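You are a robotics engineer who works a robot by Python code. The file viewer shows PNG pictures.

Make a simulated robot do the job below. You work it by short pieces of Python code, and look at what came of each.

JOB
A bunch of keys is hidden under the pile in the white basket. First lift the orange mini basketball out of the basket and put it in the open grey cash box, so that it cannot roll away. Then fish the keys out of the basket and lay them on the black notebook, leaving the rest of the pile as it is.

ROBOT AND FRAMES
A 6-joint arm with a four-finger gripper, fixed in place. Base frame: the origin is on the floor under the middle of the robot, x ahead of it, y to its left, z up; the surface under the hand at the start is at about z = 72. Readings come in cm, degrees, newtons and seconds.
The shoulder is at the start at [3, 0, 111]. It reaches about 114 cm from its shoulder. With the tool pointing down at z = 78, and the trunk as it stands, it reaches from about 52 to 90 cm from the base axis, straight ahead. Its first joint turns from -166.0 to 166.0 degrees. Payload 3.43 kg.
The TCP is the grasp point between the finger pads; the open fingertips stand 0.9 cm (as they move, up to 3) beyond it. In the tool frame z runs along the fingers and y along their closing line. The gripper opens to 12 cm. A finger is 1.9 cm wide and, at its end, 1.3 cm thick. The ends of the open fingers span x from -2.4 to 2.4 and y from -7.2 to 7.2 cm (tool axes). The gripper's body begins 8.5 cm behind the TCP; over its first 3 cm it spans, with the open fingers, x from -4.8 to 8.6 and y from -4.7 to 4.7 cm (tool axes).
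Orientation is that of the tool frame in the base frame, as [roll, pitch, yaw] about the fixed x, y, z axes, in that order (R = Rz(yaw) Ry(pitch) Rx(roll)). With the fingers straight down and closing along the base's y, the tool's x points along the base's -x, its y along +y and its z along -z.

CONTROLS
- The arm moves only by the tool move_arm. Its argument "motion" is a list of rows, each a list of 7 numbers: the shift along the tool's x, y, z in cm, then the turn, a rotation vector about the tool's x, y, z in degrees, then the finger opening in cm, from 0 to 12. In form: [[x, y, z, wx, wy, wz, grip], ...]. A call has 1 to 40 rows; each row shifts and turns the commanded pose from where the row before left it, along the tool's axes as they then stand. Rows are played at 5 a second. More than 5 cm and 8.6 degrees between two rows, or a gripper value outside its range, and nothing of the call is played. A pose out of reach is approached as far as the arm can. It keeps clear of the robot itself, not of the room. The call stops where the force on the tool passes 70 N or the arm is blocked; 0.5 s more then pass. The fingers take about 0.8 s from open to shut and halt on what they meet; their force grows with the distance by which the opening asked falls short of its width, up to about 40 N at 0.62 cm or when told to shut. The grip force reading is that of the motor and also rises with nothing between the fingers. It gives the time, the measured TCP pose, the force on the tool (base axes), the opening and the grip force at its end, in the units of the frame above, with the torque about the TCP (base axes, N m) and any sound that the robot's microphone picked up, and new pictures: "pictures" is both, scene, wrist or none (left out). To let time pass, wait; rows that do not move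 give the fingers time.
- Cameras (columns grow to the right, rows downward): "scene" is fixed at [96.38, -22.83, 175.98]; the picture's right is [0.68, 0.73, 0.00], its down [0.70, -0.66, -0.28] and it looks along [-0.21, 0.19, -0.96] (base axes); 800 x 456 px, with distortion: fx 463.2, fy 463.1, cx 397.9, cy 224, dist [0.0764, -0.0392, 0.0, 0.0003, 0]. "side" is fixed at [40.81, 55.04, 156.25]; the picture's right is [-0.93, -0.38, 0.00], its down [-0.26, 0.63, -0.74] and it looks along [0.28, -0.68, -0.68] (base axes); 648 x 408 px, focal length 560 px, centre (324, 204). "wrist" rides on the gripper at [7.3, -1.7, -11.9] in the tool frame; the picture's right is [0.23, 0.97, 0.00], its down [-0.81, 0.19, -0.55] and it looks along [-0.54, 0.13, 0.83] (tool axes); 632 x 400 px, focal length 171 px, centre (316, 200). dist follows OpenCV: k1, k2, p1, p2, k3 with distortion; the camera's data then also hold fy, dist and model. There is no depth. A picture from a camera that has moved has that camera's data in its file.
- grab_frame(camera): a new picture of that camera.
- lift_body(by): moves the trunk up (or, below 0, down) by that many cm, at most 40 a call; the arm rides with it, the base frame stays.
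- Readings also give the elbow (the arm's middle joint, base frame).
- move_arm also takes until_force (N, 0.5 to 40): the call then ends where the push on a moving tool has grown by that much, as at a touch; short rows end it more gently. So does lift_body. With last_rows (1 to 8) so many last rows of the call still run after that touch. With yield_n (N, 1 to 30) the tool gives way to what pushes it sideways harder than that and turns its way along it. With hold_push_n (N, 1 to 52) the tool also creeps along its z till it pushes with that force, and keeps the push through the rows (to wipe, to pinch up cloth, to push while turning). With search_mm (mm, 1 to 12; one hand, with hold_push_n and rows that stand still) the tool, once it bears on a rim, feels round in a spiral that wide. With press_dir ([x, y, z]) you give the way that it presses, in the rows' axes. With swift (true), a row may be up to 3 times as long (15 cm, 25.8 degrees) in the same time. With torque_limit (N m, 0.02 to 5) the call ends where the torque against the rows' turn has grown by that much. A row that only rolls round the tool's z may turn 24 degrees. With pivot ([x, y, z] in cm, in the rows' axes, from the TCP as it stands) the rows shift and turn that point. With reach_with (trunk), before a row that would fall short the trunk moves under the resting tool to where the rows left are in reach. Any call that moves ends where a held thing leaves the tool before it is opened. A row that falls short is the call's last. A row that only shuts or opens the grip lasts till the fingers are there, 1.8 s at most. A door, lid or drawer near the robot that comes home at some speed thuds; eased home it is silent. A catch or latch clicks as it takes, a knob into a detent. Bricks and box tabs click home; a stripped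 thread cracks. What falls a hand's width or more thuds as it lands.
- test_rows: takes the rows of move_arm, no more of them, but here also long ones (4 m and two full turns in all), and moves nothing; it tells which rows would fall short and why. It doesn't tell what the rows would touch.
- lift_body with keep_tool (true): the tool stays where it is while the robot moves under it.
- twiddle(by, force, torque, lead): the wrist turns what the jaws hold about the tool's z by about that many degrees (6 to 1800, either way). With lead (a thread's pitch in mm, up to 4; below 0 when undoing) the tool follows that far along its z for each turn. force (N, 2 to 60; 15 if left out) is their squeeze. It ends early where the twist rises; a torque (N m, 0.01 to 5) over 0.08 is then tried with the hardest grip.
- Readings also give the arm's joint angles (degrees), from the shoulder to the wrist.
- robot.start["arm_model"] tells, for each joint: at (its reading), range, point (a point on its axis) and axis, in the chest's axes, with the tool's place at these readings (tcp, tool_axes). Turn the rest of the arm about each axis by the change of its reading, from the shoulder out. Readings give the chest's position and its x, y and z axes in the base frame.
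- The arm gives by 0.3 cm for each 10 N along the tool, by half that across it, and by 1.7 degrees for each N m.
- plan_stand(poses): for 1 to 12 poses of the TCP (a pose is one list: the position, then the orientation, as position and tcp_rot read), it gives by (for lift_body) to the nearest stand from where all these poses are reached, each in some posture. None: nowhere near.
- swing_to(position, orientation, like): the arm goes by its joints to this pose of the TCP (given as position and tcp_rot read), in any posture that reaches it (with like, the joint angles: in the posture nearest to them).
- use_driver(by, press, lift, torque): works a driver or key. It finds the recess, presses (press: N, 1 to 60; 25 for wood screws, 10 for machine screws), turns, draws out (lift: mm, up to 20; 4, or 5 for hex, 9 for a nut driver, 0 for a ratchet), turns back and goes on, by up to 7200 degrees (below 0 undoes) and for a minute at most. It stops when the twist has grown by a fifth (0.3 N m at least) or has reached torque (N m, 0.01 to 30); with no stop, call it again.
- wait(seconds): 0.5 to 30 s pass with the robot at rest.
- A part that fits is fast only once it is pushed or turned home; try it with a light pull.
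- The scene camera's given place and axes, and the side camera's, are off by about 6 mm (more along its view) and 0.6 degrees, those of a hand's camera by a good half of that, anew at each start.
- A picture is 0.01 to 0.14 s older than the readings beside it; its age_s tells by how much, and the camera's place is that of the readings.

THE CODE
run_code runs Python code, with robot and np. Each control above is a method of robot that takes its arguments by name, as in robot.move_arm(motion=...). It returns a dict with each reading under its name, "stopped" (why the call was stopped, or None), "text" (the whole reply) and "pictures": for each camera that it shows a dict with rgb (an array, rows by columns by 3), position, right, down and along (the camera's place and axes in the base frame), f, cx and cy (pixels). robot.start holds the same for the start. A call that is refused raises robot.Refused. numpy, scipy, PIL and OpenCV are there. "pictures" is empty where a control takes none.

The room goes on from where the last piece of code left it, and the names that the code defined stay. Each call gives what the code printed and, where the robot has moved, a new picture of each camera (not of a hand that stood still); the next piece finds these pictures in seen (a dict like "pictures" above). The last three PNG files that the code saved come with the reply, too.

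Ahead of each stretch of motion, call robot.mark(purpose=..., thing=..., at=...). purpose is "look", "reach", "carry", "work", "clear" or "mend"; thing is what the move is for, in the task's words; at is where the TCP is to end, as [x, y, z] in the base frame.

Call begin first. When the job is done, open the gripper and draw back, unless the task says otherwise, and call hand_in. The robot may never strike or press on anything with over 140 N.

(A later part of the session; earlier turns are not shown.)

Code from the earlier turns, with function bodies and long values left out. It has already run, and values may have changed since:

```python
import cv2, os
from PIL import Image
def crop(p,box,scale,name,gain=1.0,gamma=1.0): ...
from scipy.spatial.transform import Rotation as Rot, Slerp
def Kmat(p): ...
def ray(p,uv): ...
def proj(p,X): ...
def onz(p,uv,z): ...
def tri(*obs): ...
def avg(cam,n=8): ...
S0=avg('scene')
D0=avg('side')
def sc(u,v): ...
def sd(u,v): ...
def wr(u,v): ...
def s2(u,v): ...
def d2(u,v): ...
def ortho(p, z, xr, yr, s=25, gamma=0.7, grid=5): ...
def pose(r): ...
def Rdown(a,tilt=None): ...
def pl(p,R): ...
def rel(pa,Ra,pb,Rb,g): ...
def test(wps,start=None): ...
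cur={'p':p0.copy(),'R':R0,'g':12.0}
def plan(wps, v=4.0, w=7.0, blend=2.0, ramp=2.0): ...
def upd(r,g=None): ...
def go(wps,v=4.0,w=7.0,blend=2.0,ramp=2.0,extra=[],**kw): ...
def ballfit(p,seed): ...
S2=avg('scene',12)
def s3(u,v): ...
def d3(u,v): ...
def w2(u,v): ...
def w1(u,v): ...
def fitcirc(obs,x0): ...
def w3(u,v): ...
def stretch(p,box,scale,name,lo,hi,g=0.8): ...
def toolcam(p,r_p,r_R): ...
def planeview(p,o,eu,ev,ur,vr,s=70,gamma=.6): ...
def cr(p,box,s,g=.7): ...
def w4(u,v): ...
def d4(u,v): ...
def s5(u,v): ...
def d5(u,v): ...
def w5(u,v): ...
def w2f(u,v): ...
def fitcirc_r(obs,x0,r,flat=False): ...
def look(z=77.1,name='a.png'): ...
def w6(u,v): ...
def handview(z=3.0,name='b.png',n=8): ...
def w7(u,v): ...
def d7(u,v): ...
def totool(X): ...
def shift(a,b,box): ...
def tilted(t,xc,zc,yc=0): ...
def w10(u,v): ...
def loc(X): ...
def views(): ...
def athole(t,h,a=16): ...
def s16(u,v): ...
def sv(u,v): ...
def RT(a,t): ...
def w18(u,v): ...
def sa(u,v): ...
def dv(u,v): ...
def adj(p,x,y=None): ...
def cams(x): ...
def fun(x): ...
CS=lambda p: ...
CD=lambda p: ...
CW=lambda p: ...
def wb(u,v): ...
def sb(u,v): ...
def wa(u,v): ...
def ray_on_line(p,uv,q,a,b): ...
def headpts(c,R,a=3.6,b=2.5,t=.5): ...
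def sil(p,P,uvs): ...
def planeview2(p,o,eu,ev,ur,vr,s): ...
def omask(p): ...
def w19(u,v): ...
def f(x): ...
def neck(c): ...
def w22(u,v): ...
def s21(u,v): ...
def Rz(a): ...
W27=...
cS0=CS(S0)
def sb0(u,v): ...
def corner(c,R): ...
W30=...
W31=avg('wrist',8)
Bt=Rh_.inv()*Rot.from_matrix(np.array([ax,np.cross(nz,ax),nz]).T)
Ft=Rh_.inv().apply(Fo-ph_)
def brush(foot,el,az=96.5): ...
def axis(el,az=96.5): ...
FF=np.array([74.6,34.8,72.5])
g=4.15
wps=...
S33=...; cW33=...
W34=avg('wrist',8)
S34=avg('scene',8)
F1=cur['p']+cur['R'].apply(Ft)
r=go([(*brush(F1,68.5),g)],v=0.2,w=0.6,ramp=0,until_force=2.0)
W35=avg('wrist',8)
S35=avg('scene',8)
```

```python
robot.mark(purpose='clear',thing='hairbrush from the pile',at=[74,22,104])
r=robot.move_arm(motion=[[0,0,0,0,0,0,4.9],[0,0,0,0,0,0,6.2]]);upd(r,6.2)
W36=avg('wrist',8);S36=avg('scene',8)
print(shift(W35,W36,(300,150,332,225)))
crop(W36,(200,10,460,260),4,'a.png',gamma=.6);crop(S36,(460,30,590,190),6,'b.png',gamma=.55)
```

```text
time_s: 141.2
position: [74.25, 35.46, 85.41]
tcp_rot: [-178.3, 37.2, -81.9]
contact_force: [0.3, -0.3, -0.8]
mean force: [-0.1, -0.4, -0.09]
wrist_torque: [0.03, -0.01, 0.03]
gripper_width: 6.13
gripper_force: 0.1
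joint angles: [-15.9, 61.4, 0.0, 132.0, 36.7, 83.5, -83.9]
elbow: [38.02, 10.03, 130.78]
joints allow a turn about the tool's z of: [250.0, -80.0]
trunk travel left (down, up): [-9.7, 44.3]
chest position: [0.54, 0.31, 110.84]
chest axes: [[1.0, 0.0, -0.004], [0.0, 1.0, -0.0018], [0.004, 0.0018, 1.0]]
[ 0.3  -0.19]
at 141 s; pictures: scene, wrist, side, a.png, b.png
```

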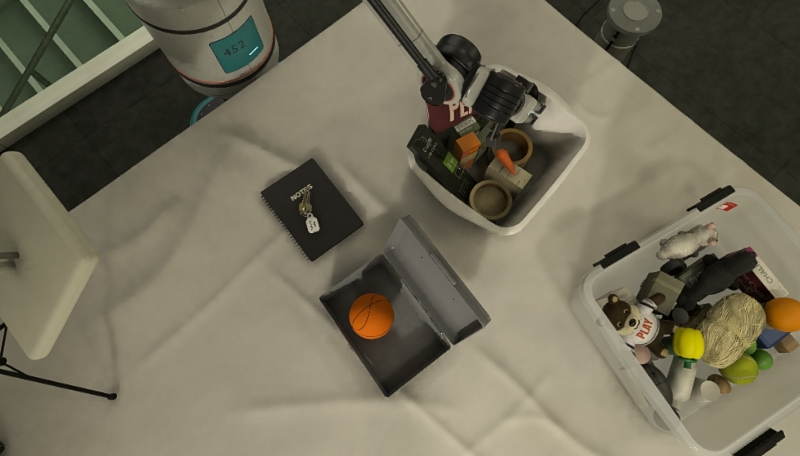

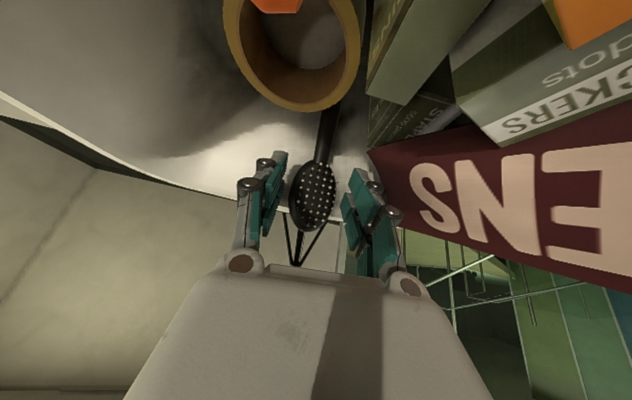

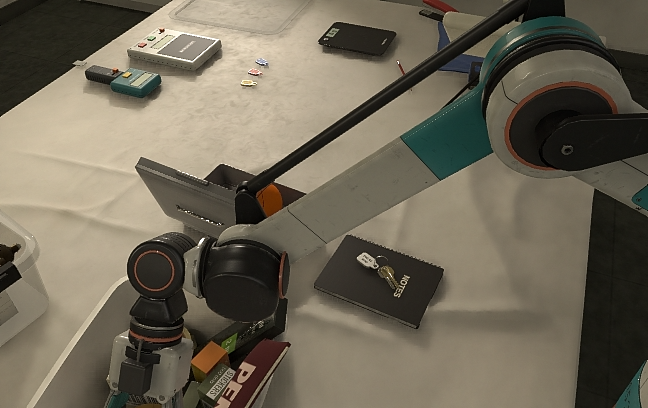

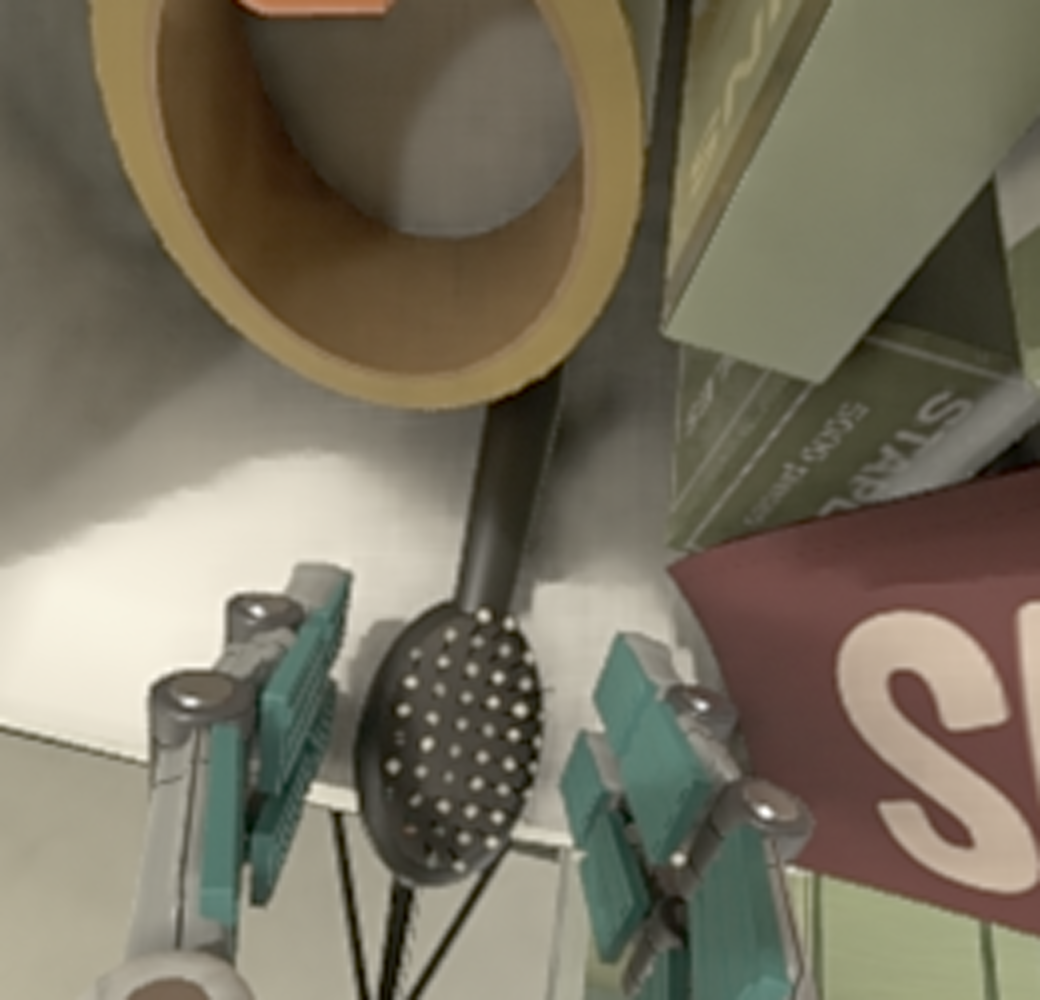

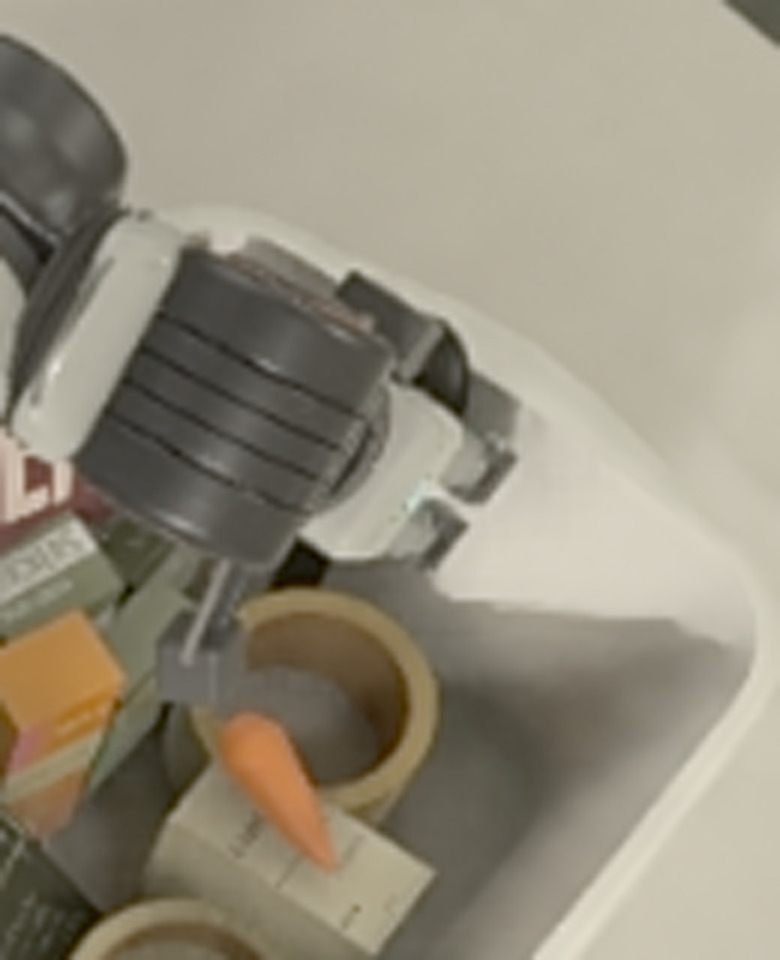

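```python
robot.mark(purpose='clear',thing='hairbrush from the pile',at=[58,12,108])
r=go([(cur['p']+cur['R'].apply([0,0,-14]),cur['R'],6.2),([70,22,105],RT(184,20),9),([58,12,108],RT(180,0),12)],v=3.0,w=5,ramp=3,blend=2)
S37=avg('scene',12);D37=avg('side',8)
r=robot.wait(seconds=2)
S38=avg('scene',12);D38=avg('side',8)
print('drift',[shift(S37,S38,b) for b in ((505,75,550,125),(420,85,470,125),(345,290,398,342),(295,185,325,238))])
Image.fromarray(np.hstack([cr(p,(395,50,605,255),4,.6) for p in (S0,S38)])).save('a.png')
crop(S38,(240,140,510,410),4,'b.png',gamma=.7)
cS=CS(S38);cD0=CD(D0)
print('usb',tri((cS0,sc(63,545)),(cD0,sd(1037,126)))[0],tri((cS,s16(60,483)),(cD0,d5(1731,280)))[0])
print('pens',tri((cS0,sc(140,256)),(cD0,sd(1105,346)))[0],tri((cS,s16(145,221)),(cD0,(290.5,343)))[0])
```

```text
time_s: 145.1
position: [57.96, 11.85, 107.99]
tcp_rot: [-179.8, -0.1, -90.2]
contact_force: [-0.5, -0.1, 0.7]
wrist_torque: [-0.04, -0.01, 0.01]
gripper_width: 11.99
gripper_force: 0.0
joint angles: [-12.2, 16.9, 0.0, 118.3, -0.1, 89.8, -77.6]
elbow: [14.67, 2.49, 150.84]
joints allow a turn about the tool's z of: [250.0, -90.0]
trunk travel left (down, up): [-9.7, 44.3]
chest position: [0.35, 0.05, 110.97]
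chest axes: [[1.0, 0.0, -0.0026], [0.0, 1.0, -0.0011], [0.0026, 0.0011, 1.0]]
drift [array([-0., -0.], dtype=float32), array([-0., -0.], dtype=float32), array([-0.,  0.], dtype=float32), array([ 0., -0.], dtype=float32)]
usb [70.81  6.46 90.34] [66.87  8.57 89.36]
pens [63.73 16.35 92.63] [60.96 17.82 92.23]
at 147 s; pictures: scene, wrist, side, a.png, b.png
```

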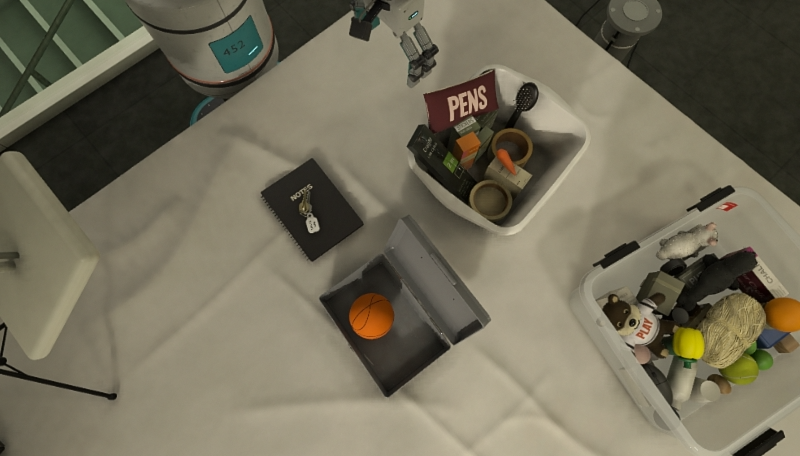

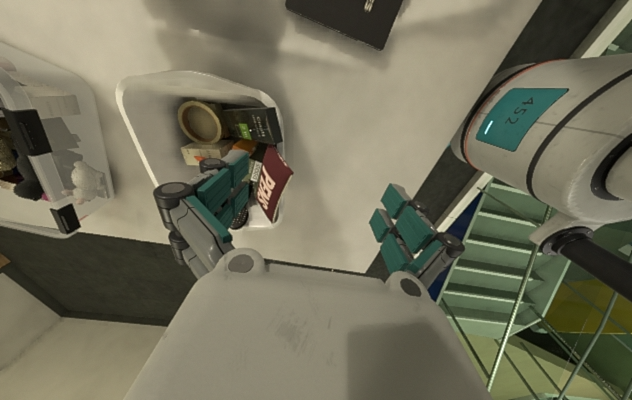

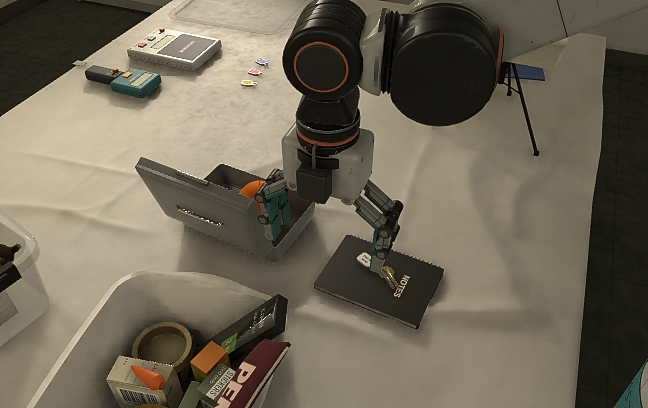

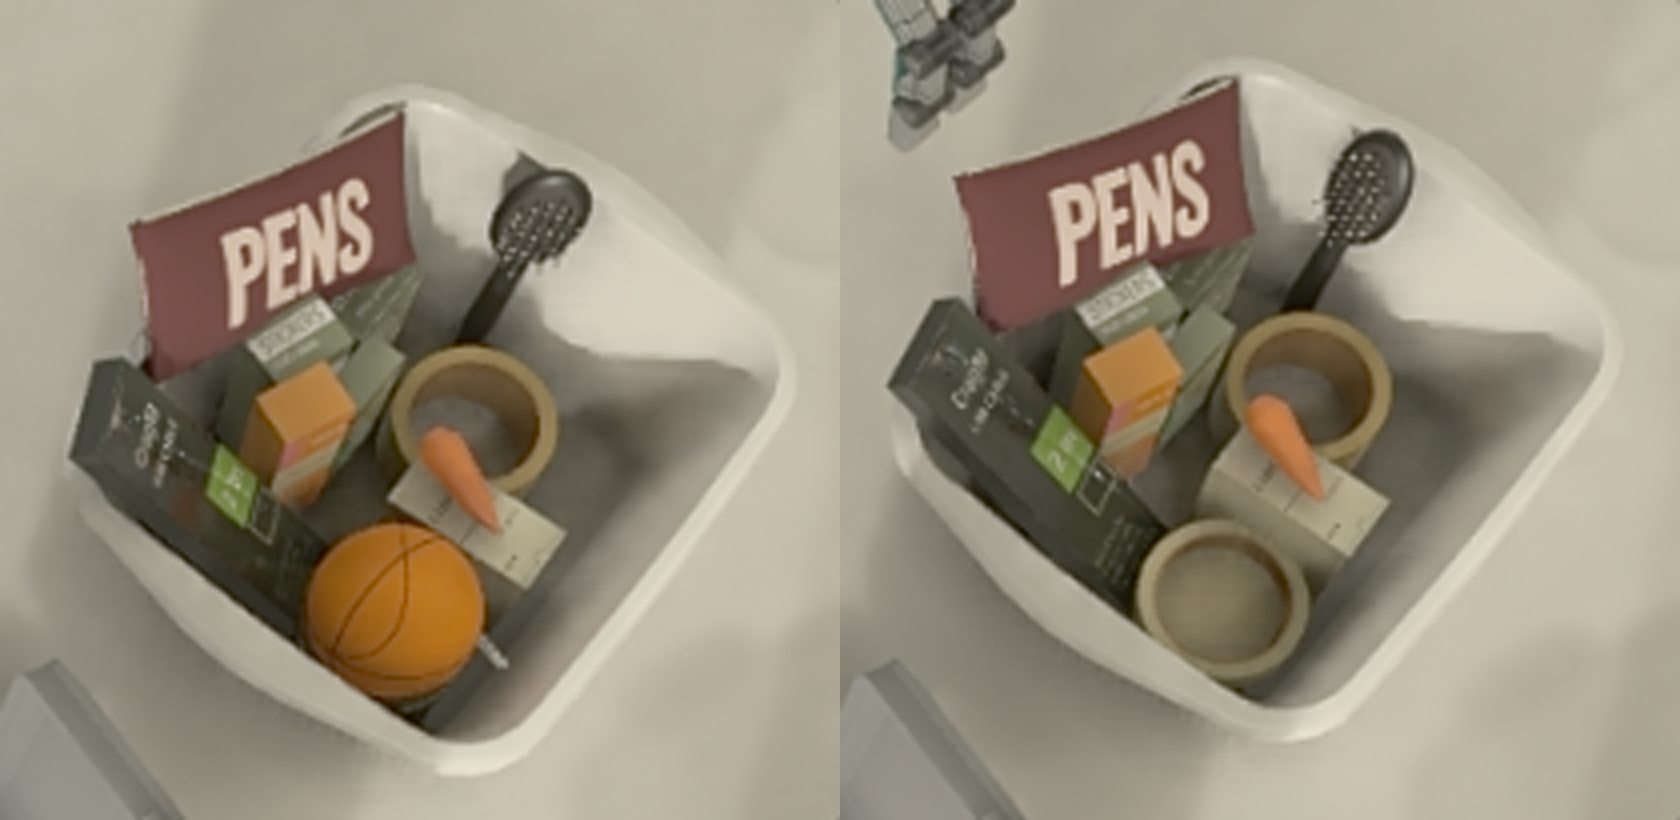

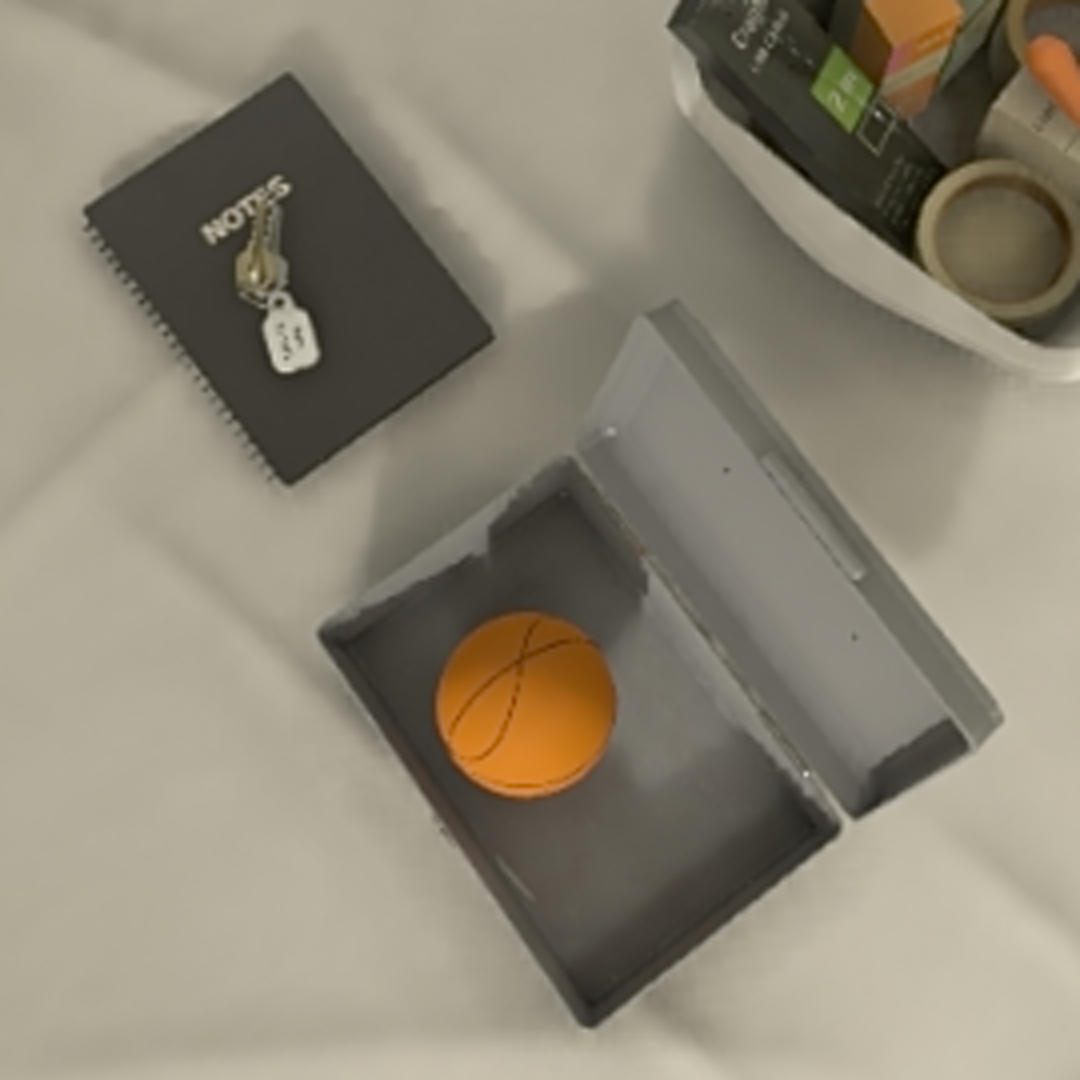

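```python
S38=avg('scene',30);cS=CS(S38);cS['rgb']=S38['rgb']
Sold=dict(cS0);Sold['rgb']=(S0['rgb']*8+S2['rgb']*12)/20
def axview(p,foot,tip,s=70):
    foot=np.array(foot);tip=np.array(tip);a=(tip-foot)/np.linalg.norm(tip-foot);c=tip-3.7*a
    v=p['position']-c;v/=np.linalg.norm(v);l=np.cross(a,v);l/=np.linalg.norm(l);d=np.cross(l,v)
    print('view',v,'lat',l,'down',d)
    q=dict(p);q['rgb']=np.array(p['rgb'],np.float32)
    us=np.arange(-4.5,4.5,1/s);vs=np.arange(-4,10,1/s);U,V=np.meshgrid(us,vs)
    uv=proj(p,(c+U[...,None]*l+V[...,None]*d).reshape(-1,3)).reshape(*U.shape,2).astype(np.float32)
    im=cv2.remap((q['rgb']/255)**.6,uv[...,0],uv[...,1],cv2.INTER_LANCZOS4);im=(np.clip(im,0,1)*255).astype(np.uint8).copy();ov=im.copy()
    for k in range(-4,5):cv2.line(ov,(int((k+4.5)*s),0),(int((k+4.5)*s),im.shape[0]),(255,0,0) if k==0 else (0,255,255),1)
    for k in range(-4,10):cv2.line(ov,(0,int((k+4)*s)),(im.shape[1],int((k+4)*s)),(255,0,0) if k==0 else (0,255,255),1)
    return cv2.addWeighted(im,.8,ov,.2,0)
Image.fromarray(np.hstack([axview(Sold,[76.6,33.3,72.5],[75.7,38.3,87.7]),axview(cS,[74.5,34.8,72.4],[73.9,39.6,87.75])])).save('a.png')
crop(W27,(140,150,220,255),10,'b.png',gamma=.55)
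Image.fromarray(np.hstack([cr(W30,(280,160,340,240),10,.5),cr(W31,(283,155,343,235),10,.5)])).save('c.png')
```

```text
view [ 0.18 -0.54  0.82] lat [ 0.96  0.28 -0.03] down [ 0.21 -0.8  -0.57]
view [ 0.2  -0.54  0.82] lat [ 0.96  0.28 -0.05] down [ 0.2  -0.79 -0.58]
at 147 s; pictures: a.png, b.png, c.png
```

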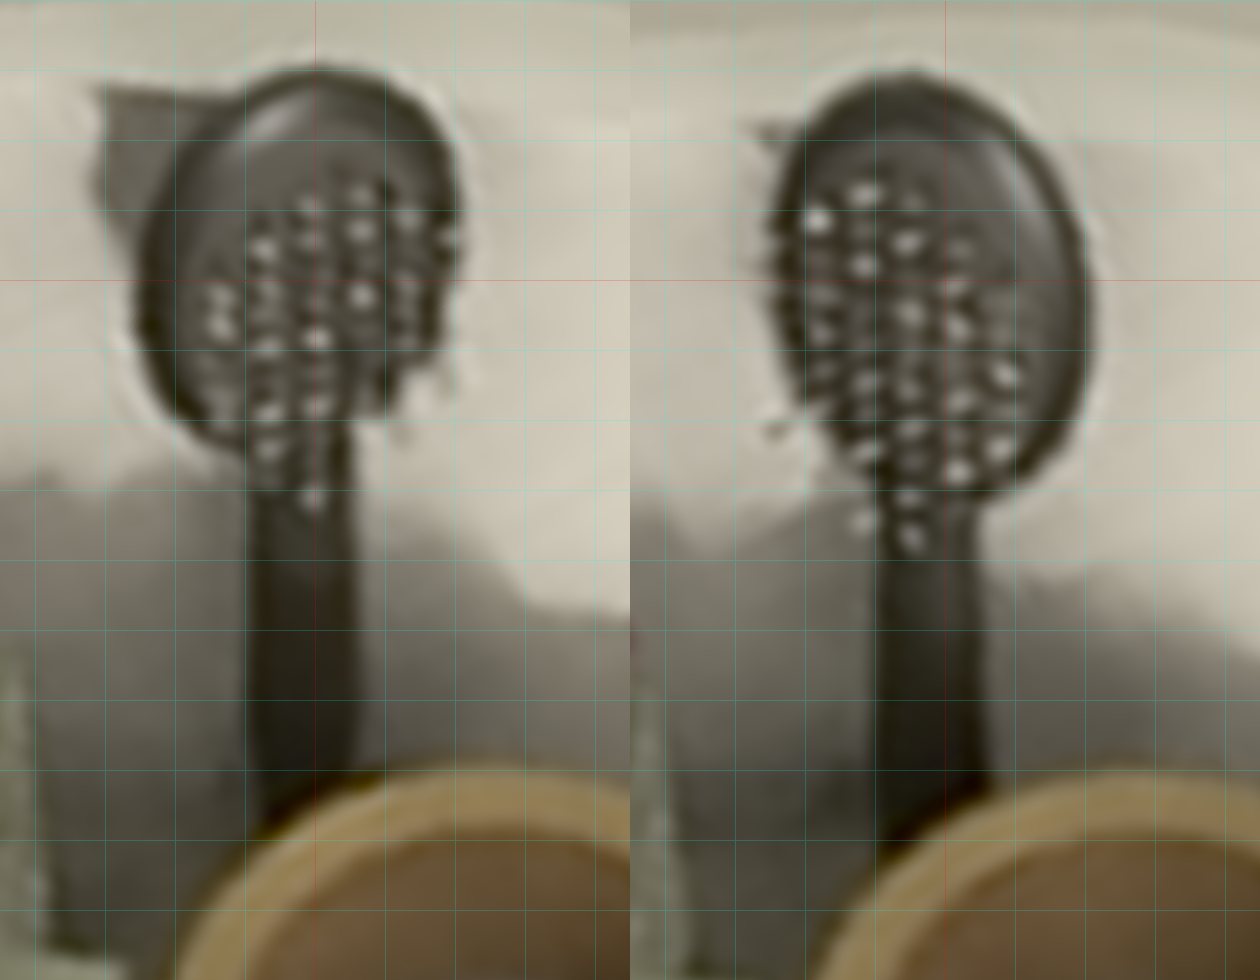

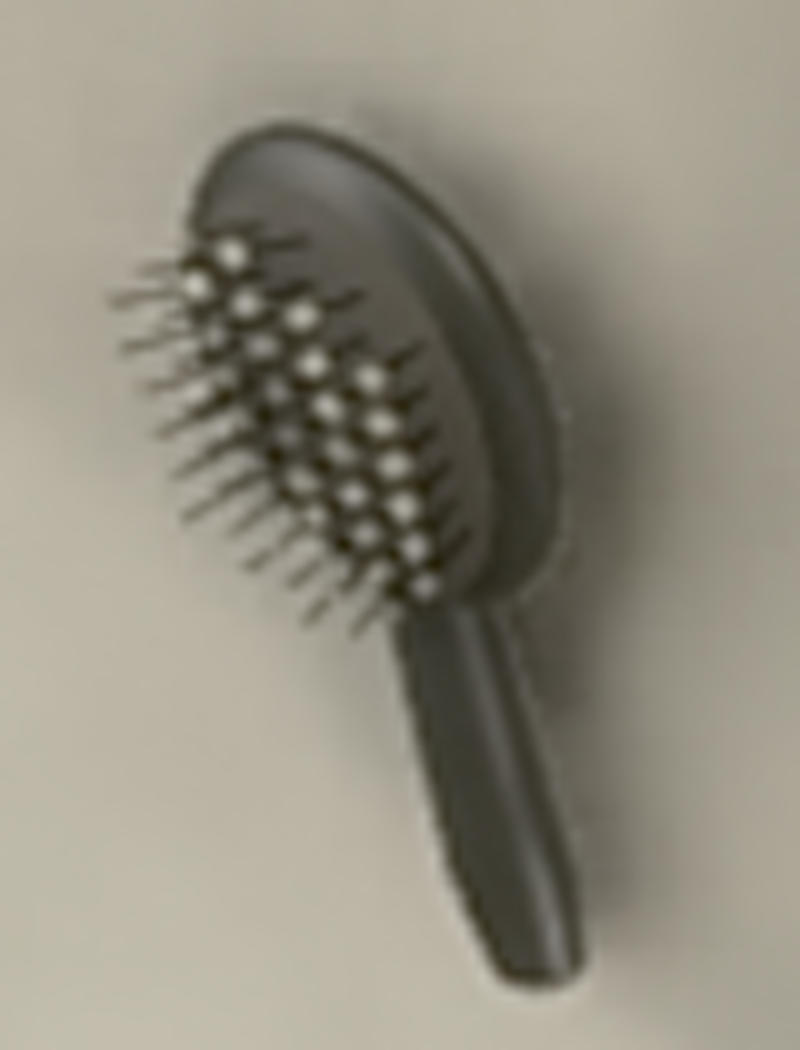

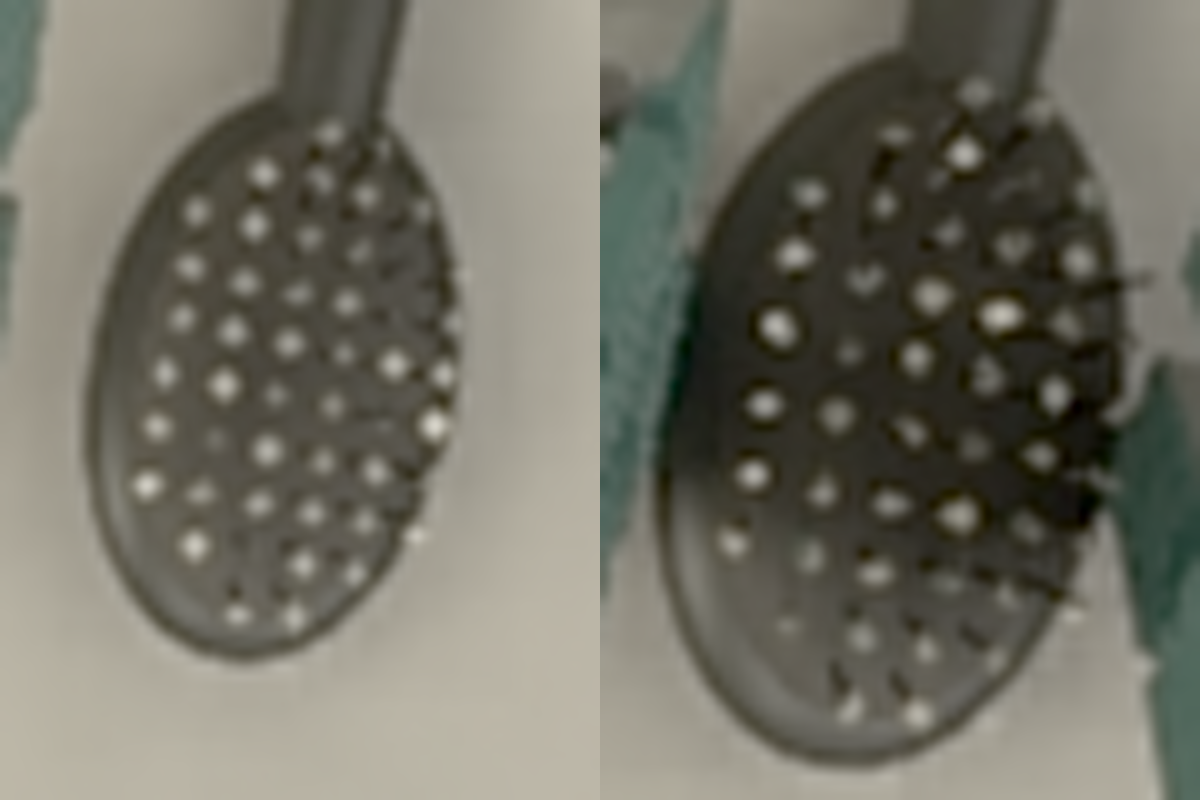

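```python
F2=np.array([74.49,34.79,72.45])
def twist(psi,el=72.4,back=0.2,off=0,foot=None):
    foot=F2 if foot is None else foot
    p,R=brush(foot,el,97.2);p=p+(R*Bt).apply([0,0,back])
    Q=Rot.from_rotvec(axis(el,97.2)*psi,degrees=True);R=Q*R
    return foot+Q.apply(p-foot)+R.apply([0,0,-off]),R
robot.mark(purpose='mend',thing='hairbrush from the pile',at=[float(v) for v in twist(-6)[0]])
print(test([twist(-6,off=14),twist(-6),twist(17,75),twist(17,75,off=14)],(cur['p'],cur['R'])))
for q in (twist(-6),twist(17,75)):
    print('cam',q[0]+q[1].apply([7.9,-1.8,-12.8]),'wrist',q[0]+q[1].apply([0,0,-24.3]),'knuckle',q[0]+q[1].apply([2.5,5,0]))
r=go([([69,21,105],RT(180,22),8),(*twist(-6,off=14),6.3),(*twist(-6,off=4),6.3)],v=3,w=5,ramp=3,blend=2)
if r:
    W39=avg('wrist',8);cW39=CW(W39)
    Rb_=Rot.from_euler('ZY',[97.2,-72.4],degrees=True)
    ims=[planeview(p,F2,Rb_.apply([0,-1,0]),Rb_.apply([-1,0,0]),(-6,6),(-18,-2),s=55,gamma=.55) for p in (CW(W35),CW(W36),cW39)]
    Image.fromarray(np.hstack(ims)).save('a.png')
```

```text
every row is in reach
cam [75.83 21.27 90.91] wrist [ 73.36  20.46 104.74] knuckle [69.02 33.14 83.71]
cam [82.98 22.63 89.94] wrist [ 82.67  20.86 103.89] knuckle [71.42 31.12 84.14]
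time_s: 150.6
position: [73.69, 32.84, 88.55]
tcp_rot: [-176.7, 37.4, -86.4]
contact_force: [0.3, 0.5, -0.6]
wrist_torque: [-0.03, 0.01, 0.01]
gripper_width: 6.35
gripper_force: 0.0
joint angles: [-14.4, 55.4, 0.0, 133.5, 36.4, 80.1, -81.5]
elbow: [36.31, 8.61, 135.02]
joints allow a turn about the tool's z of: [250.0, -90.0]
trunk travel left (down, up): [-9.7, 44.3]
chest position: [0.52, 0.18, 110.98]
chest axes: [[1.0, 0.0, -0.0039], [0.0, 1.0, -0.0016], [0.0039, 0.0016, 1.0]]
at 151 s; pictures: scene, wrist, side, a.png
```

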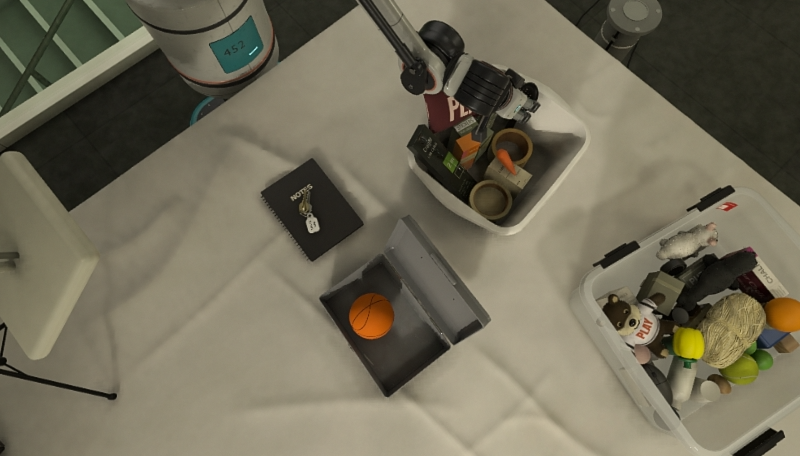

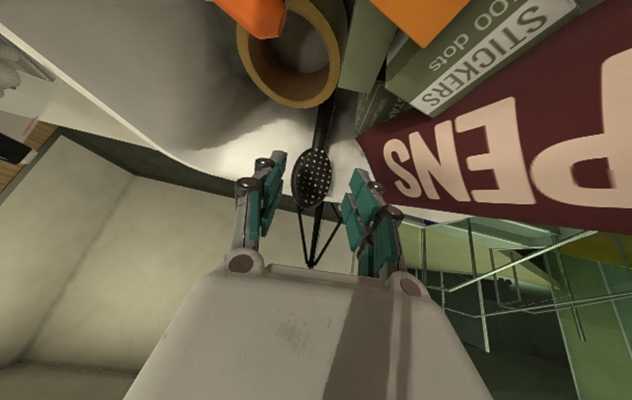

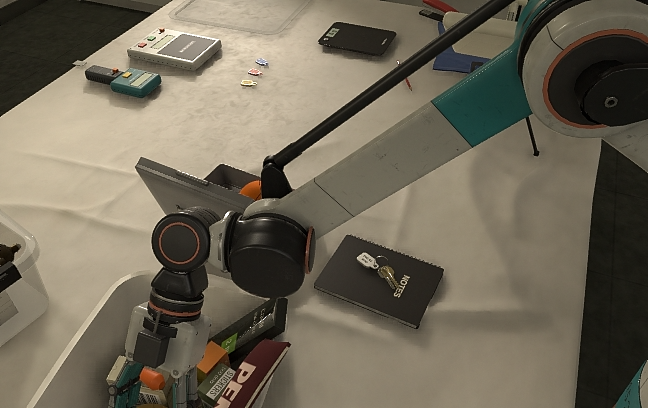

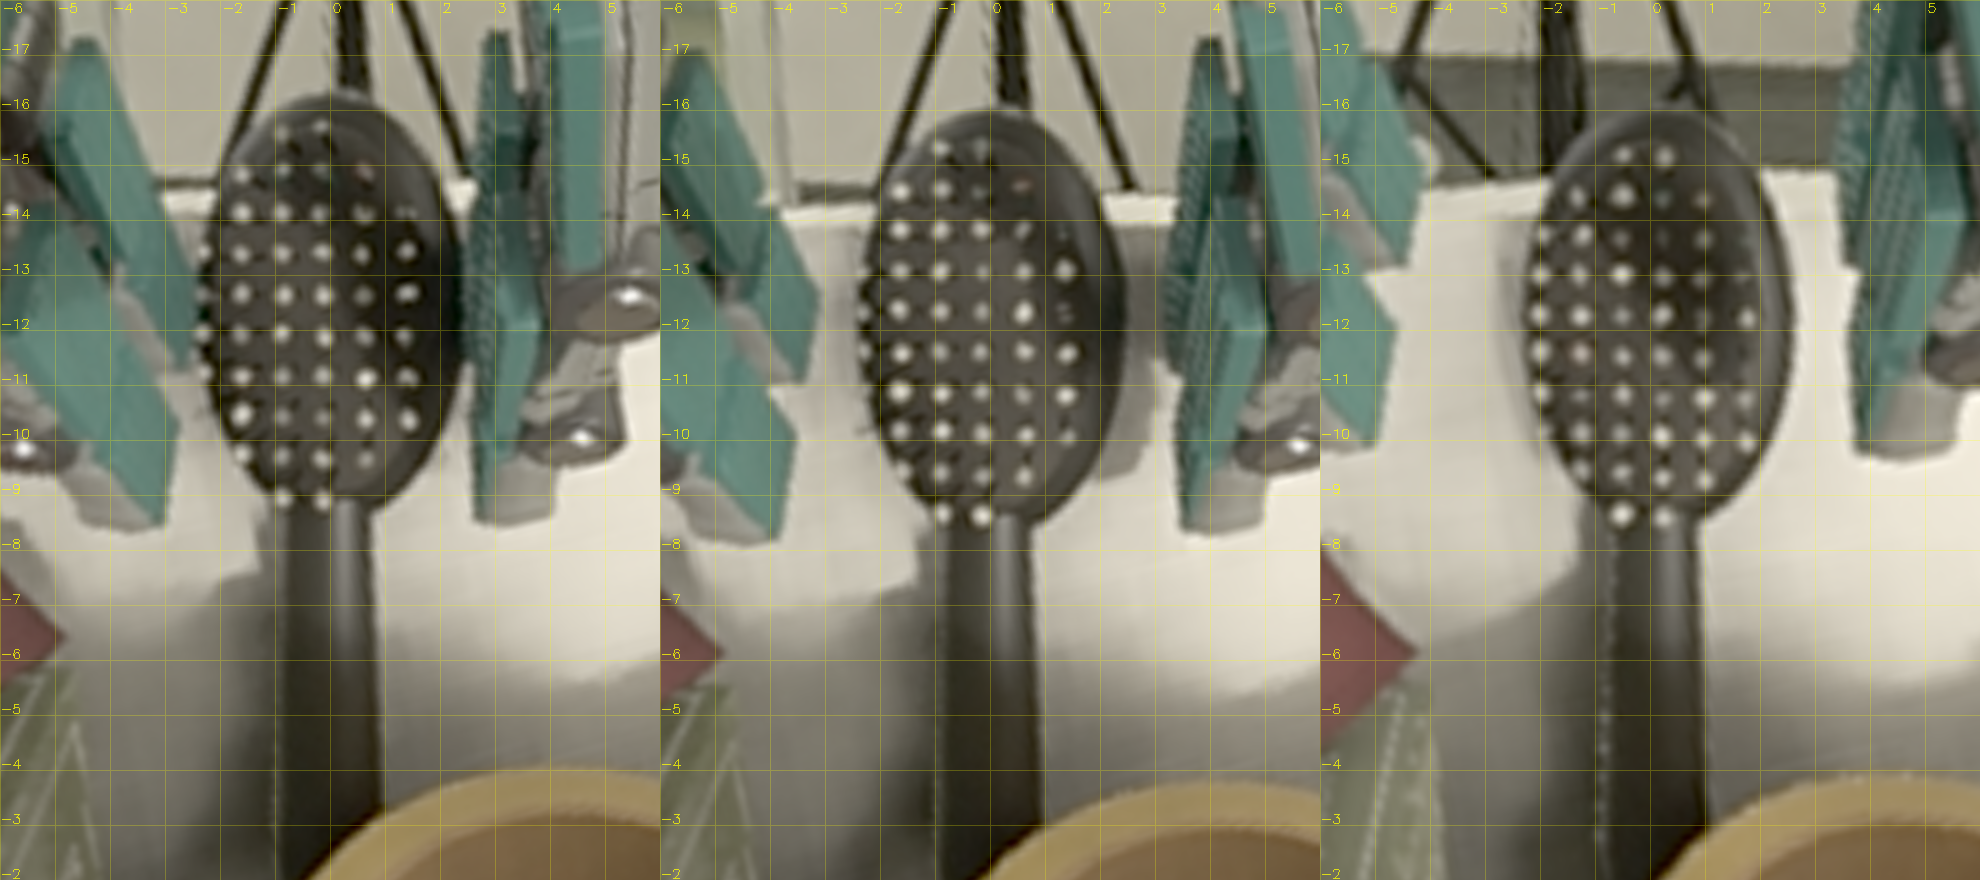

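```python
print(cur['p'],cur['g'],F2)
for a in [(-6,72.4),(-4,74),(17,75),(17,73)]:
    p,R=twist(*a); print(a,np.round(p,2),np.round(R.as_matrix(),2).tolist())
from PIL import Image
w=avg('wrist',8)
Image.fromarray(np.clip(w['rgb'],0,255).astype(np.uint8)).resize((1264,800),Image.LANCZOS).save('w.png')
s=avg('scene',8)
Image.fromarray(np.clip(s['rgb'],0,255).astype(np.uint8)).resize((1600,912),Image.LANCZOS).save('s.png')
d=avg('side',8)
Image.fromarray(np.clip(d['rgb'],0,255).astype(np.uint8)).resize((1296,816),Image.LANCZOS).save('d.png')
```

```text
[73.69 32.84 88.55] 6.3 [74.49 34.79 72.45]
(-6, 72.4) [73.87 35.27 85.48] [[0.05, -1.0, 0.02], [-0.79, -0.03, 0.61], [-0.61, -0.05, -0.79]]
(-4, 74) [74.04 34.91 85.5 ] [[0.07, -1.0, -0.01], [-0.77, -0.06, 0.63], [-0.63, -0.04, -0.78]]
(17, 75) [75.31 34.91 85.48] [[0.27, -0.91, -0.3], [-0.71, -0.4, 0.58], [-0.65, 0.06, -0.76]]
(17, 73) [75.25 35.36 85.47] [[0.28, -0.91, -0.3], [-0.73, -0.4, 0.55], [-0.62, 0.07, -0.78]]
at 151 s; pictures: w.png, s.png, d.png
```

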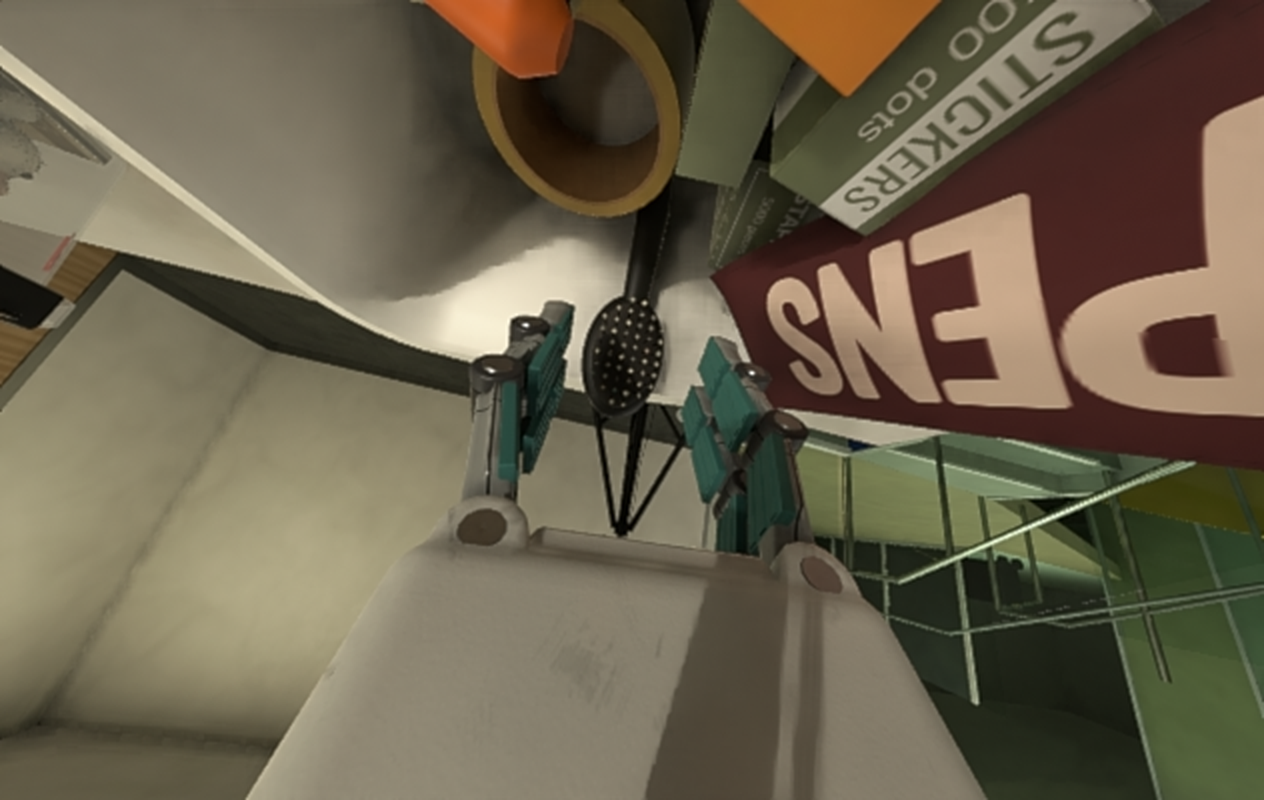

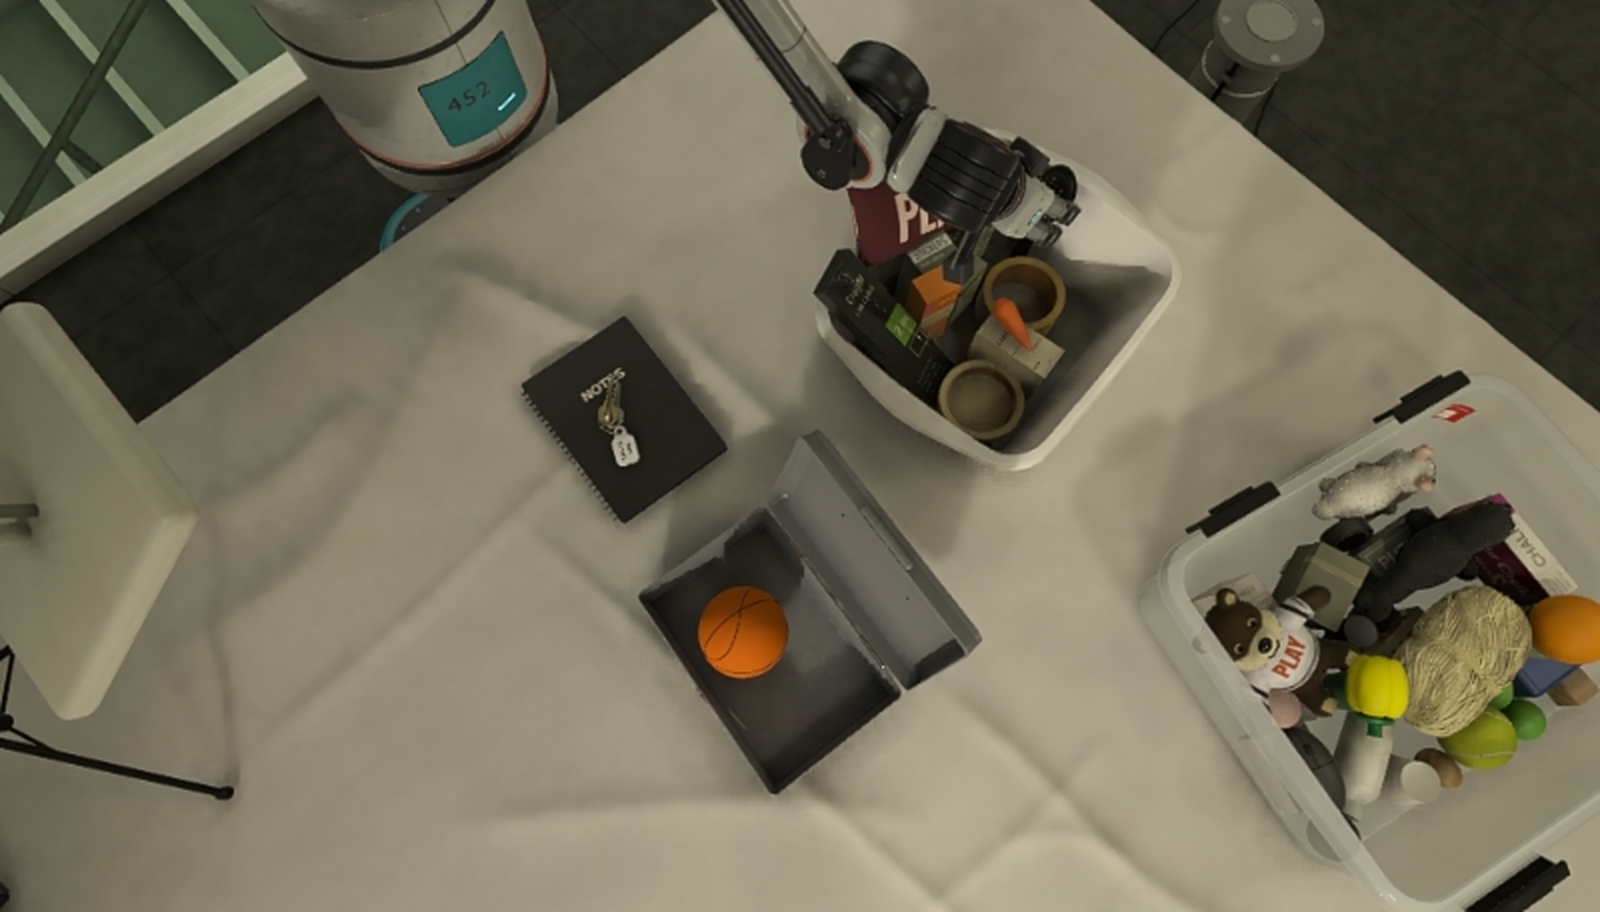

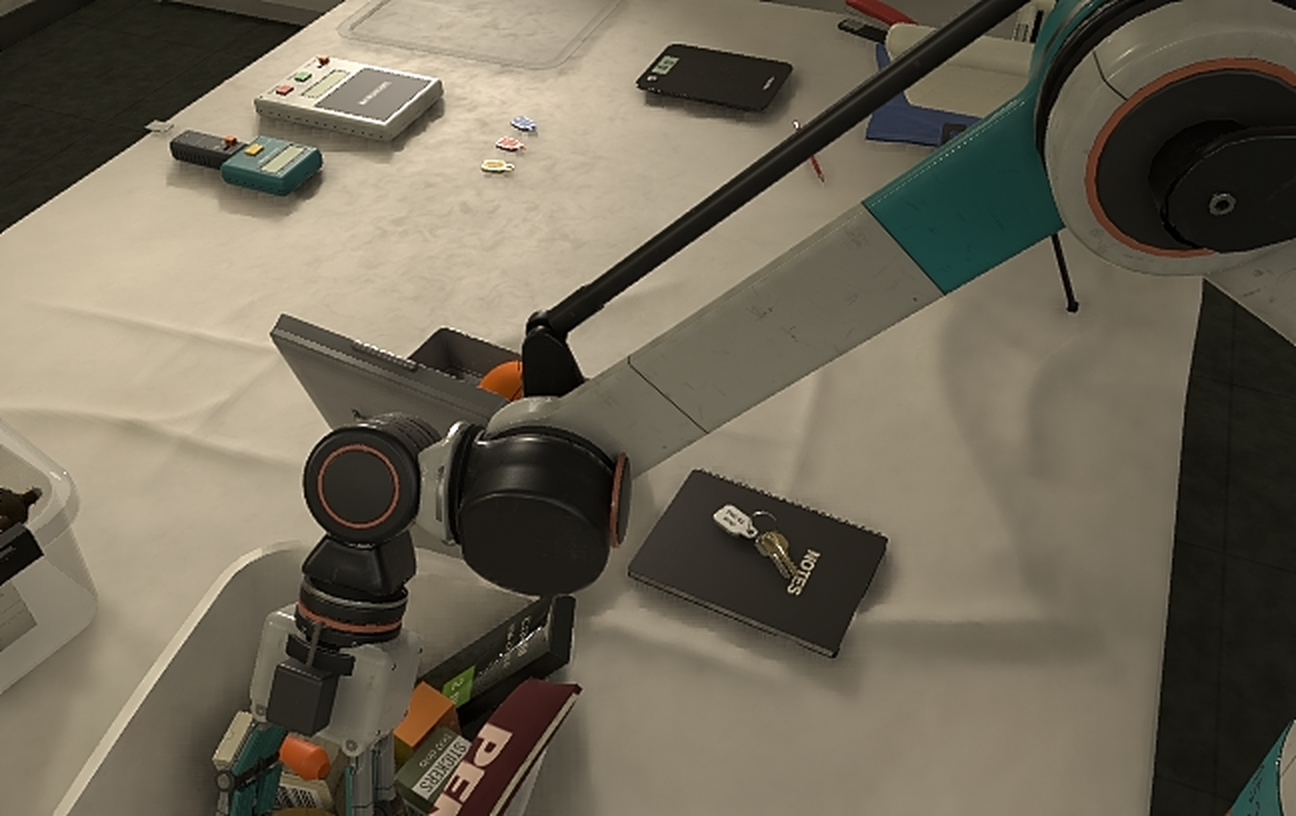

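```python
p,R=twist(-6); p=p+np.array([0.1,0,0])
robot.mark(purpose='mend',thing='hairbrush',at=[float(x) for x in p])
r=go([(p,R,6.3)],v=0.4,ramp=0,until_force=2.5)
print(r['text'])
w=avg('wrist',8); W41=w
crop(w,(230,110,410,260),6,'w.png',gamma=0.7)
```

```text
time_s: 153.0
position: [73.95, 35.36, 85.55]
tcp_rot: [-176.7, 37.4, -86.4]
contact_force: [0.4, 0.4, -1.0]
wrist_torque: [0.0, 0.01, 0.02]
gripper_width: 6.35
gripper_force: 0.0
joint angles: [-16.2, 59.3, 0.0, 134.8, 36.2, 79.1, -80.0]
elbow: [37.49, 9.95, 132.29]
joints allow a turn about the tool's z of: [250.0, -90.0]
trunk travel left (down, up): [-9.7, 44.3]
chest position: [0.52, 0.19, 110.98]
chest axes: [[1.0, 0.0, -0.004], [0.0, 1.0, -0.0017], [0.004, 0.0017, 1.0]]
time_s: 153.0
position: [73.95, 35.36, 85.55]
tcp_rot: [-176.7, 37.4, -86.4]
contact_force: [0.4, 0.4, -1.0]
wrist_torque: [0.0, 0.01, 0.02]
gripper_width: 6.35
gripper_force: 0.0
joint angles: [-16.2, 59.3, 0.0, 134.8, 36.2, 79.1, -80.0]
elbow: [37.49, 9.95, 132.29]
joints allow a turn about the tool's z of: [250.0, -90.0]
trunk travel left (down, up): [-9.7, 44.3]
chest position: [0.52, 0.19, 110.98]
chest axes: [[1.0, 0.0, -0.004], [0.0, 1.0, -0.0017], [0.004, 0.0017, 1.0]]
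at 153 s; pictures: scene, wrist, side, w.png
```

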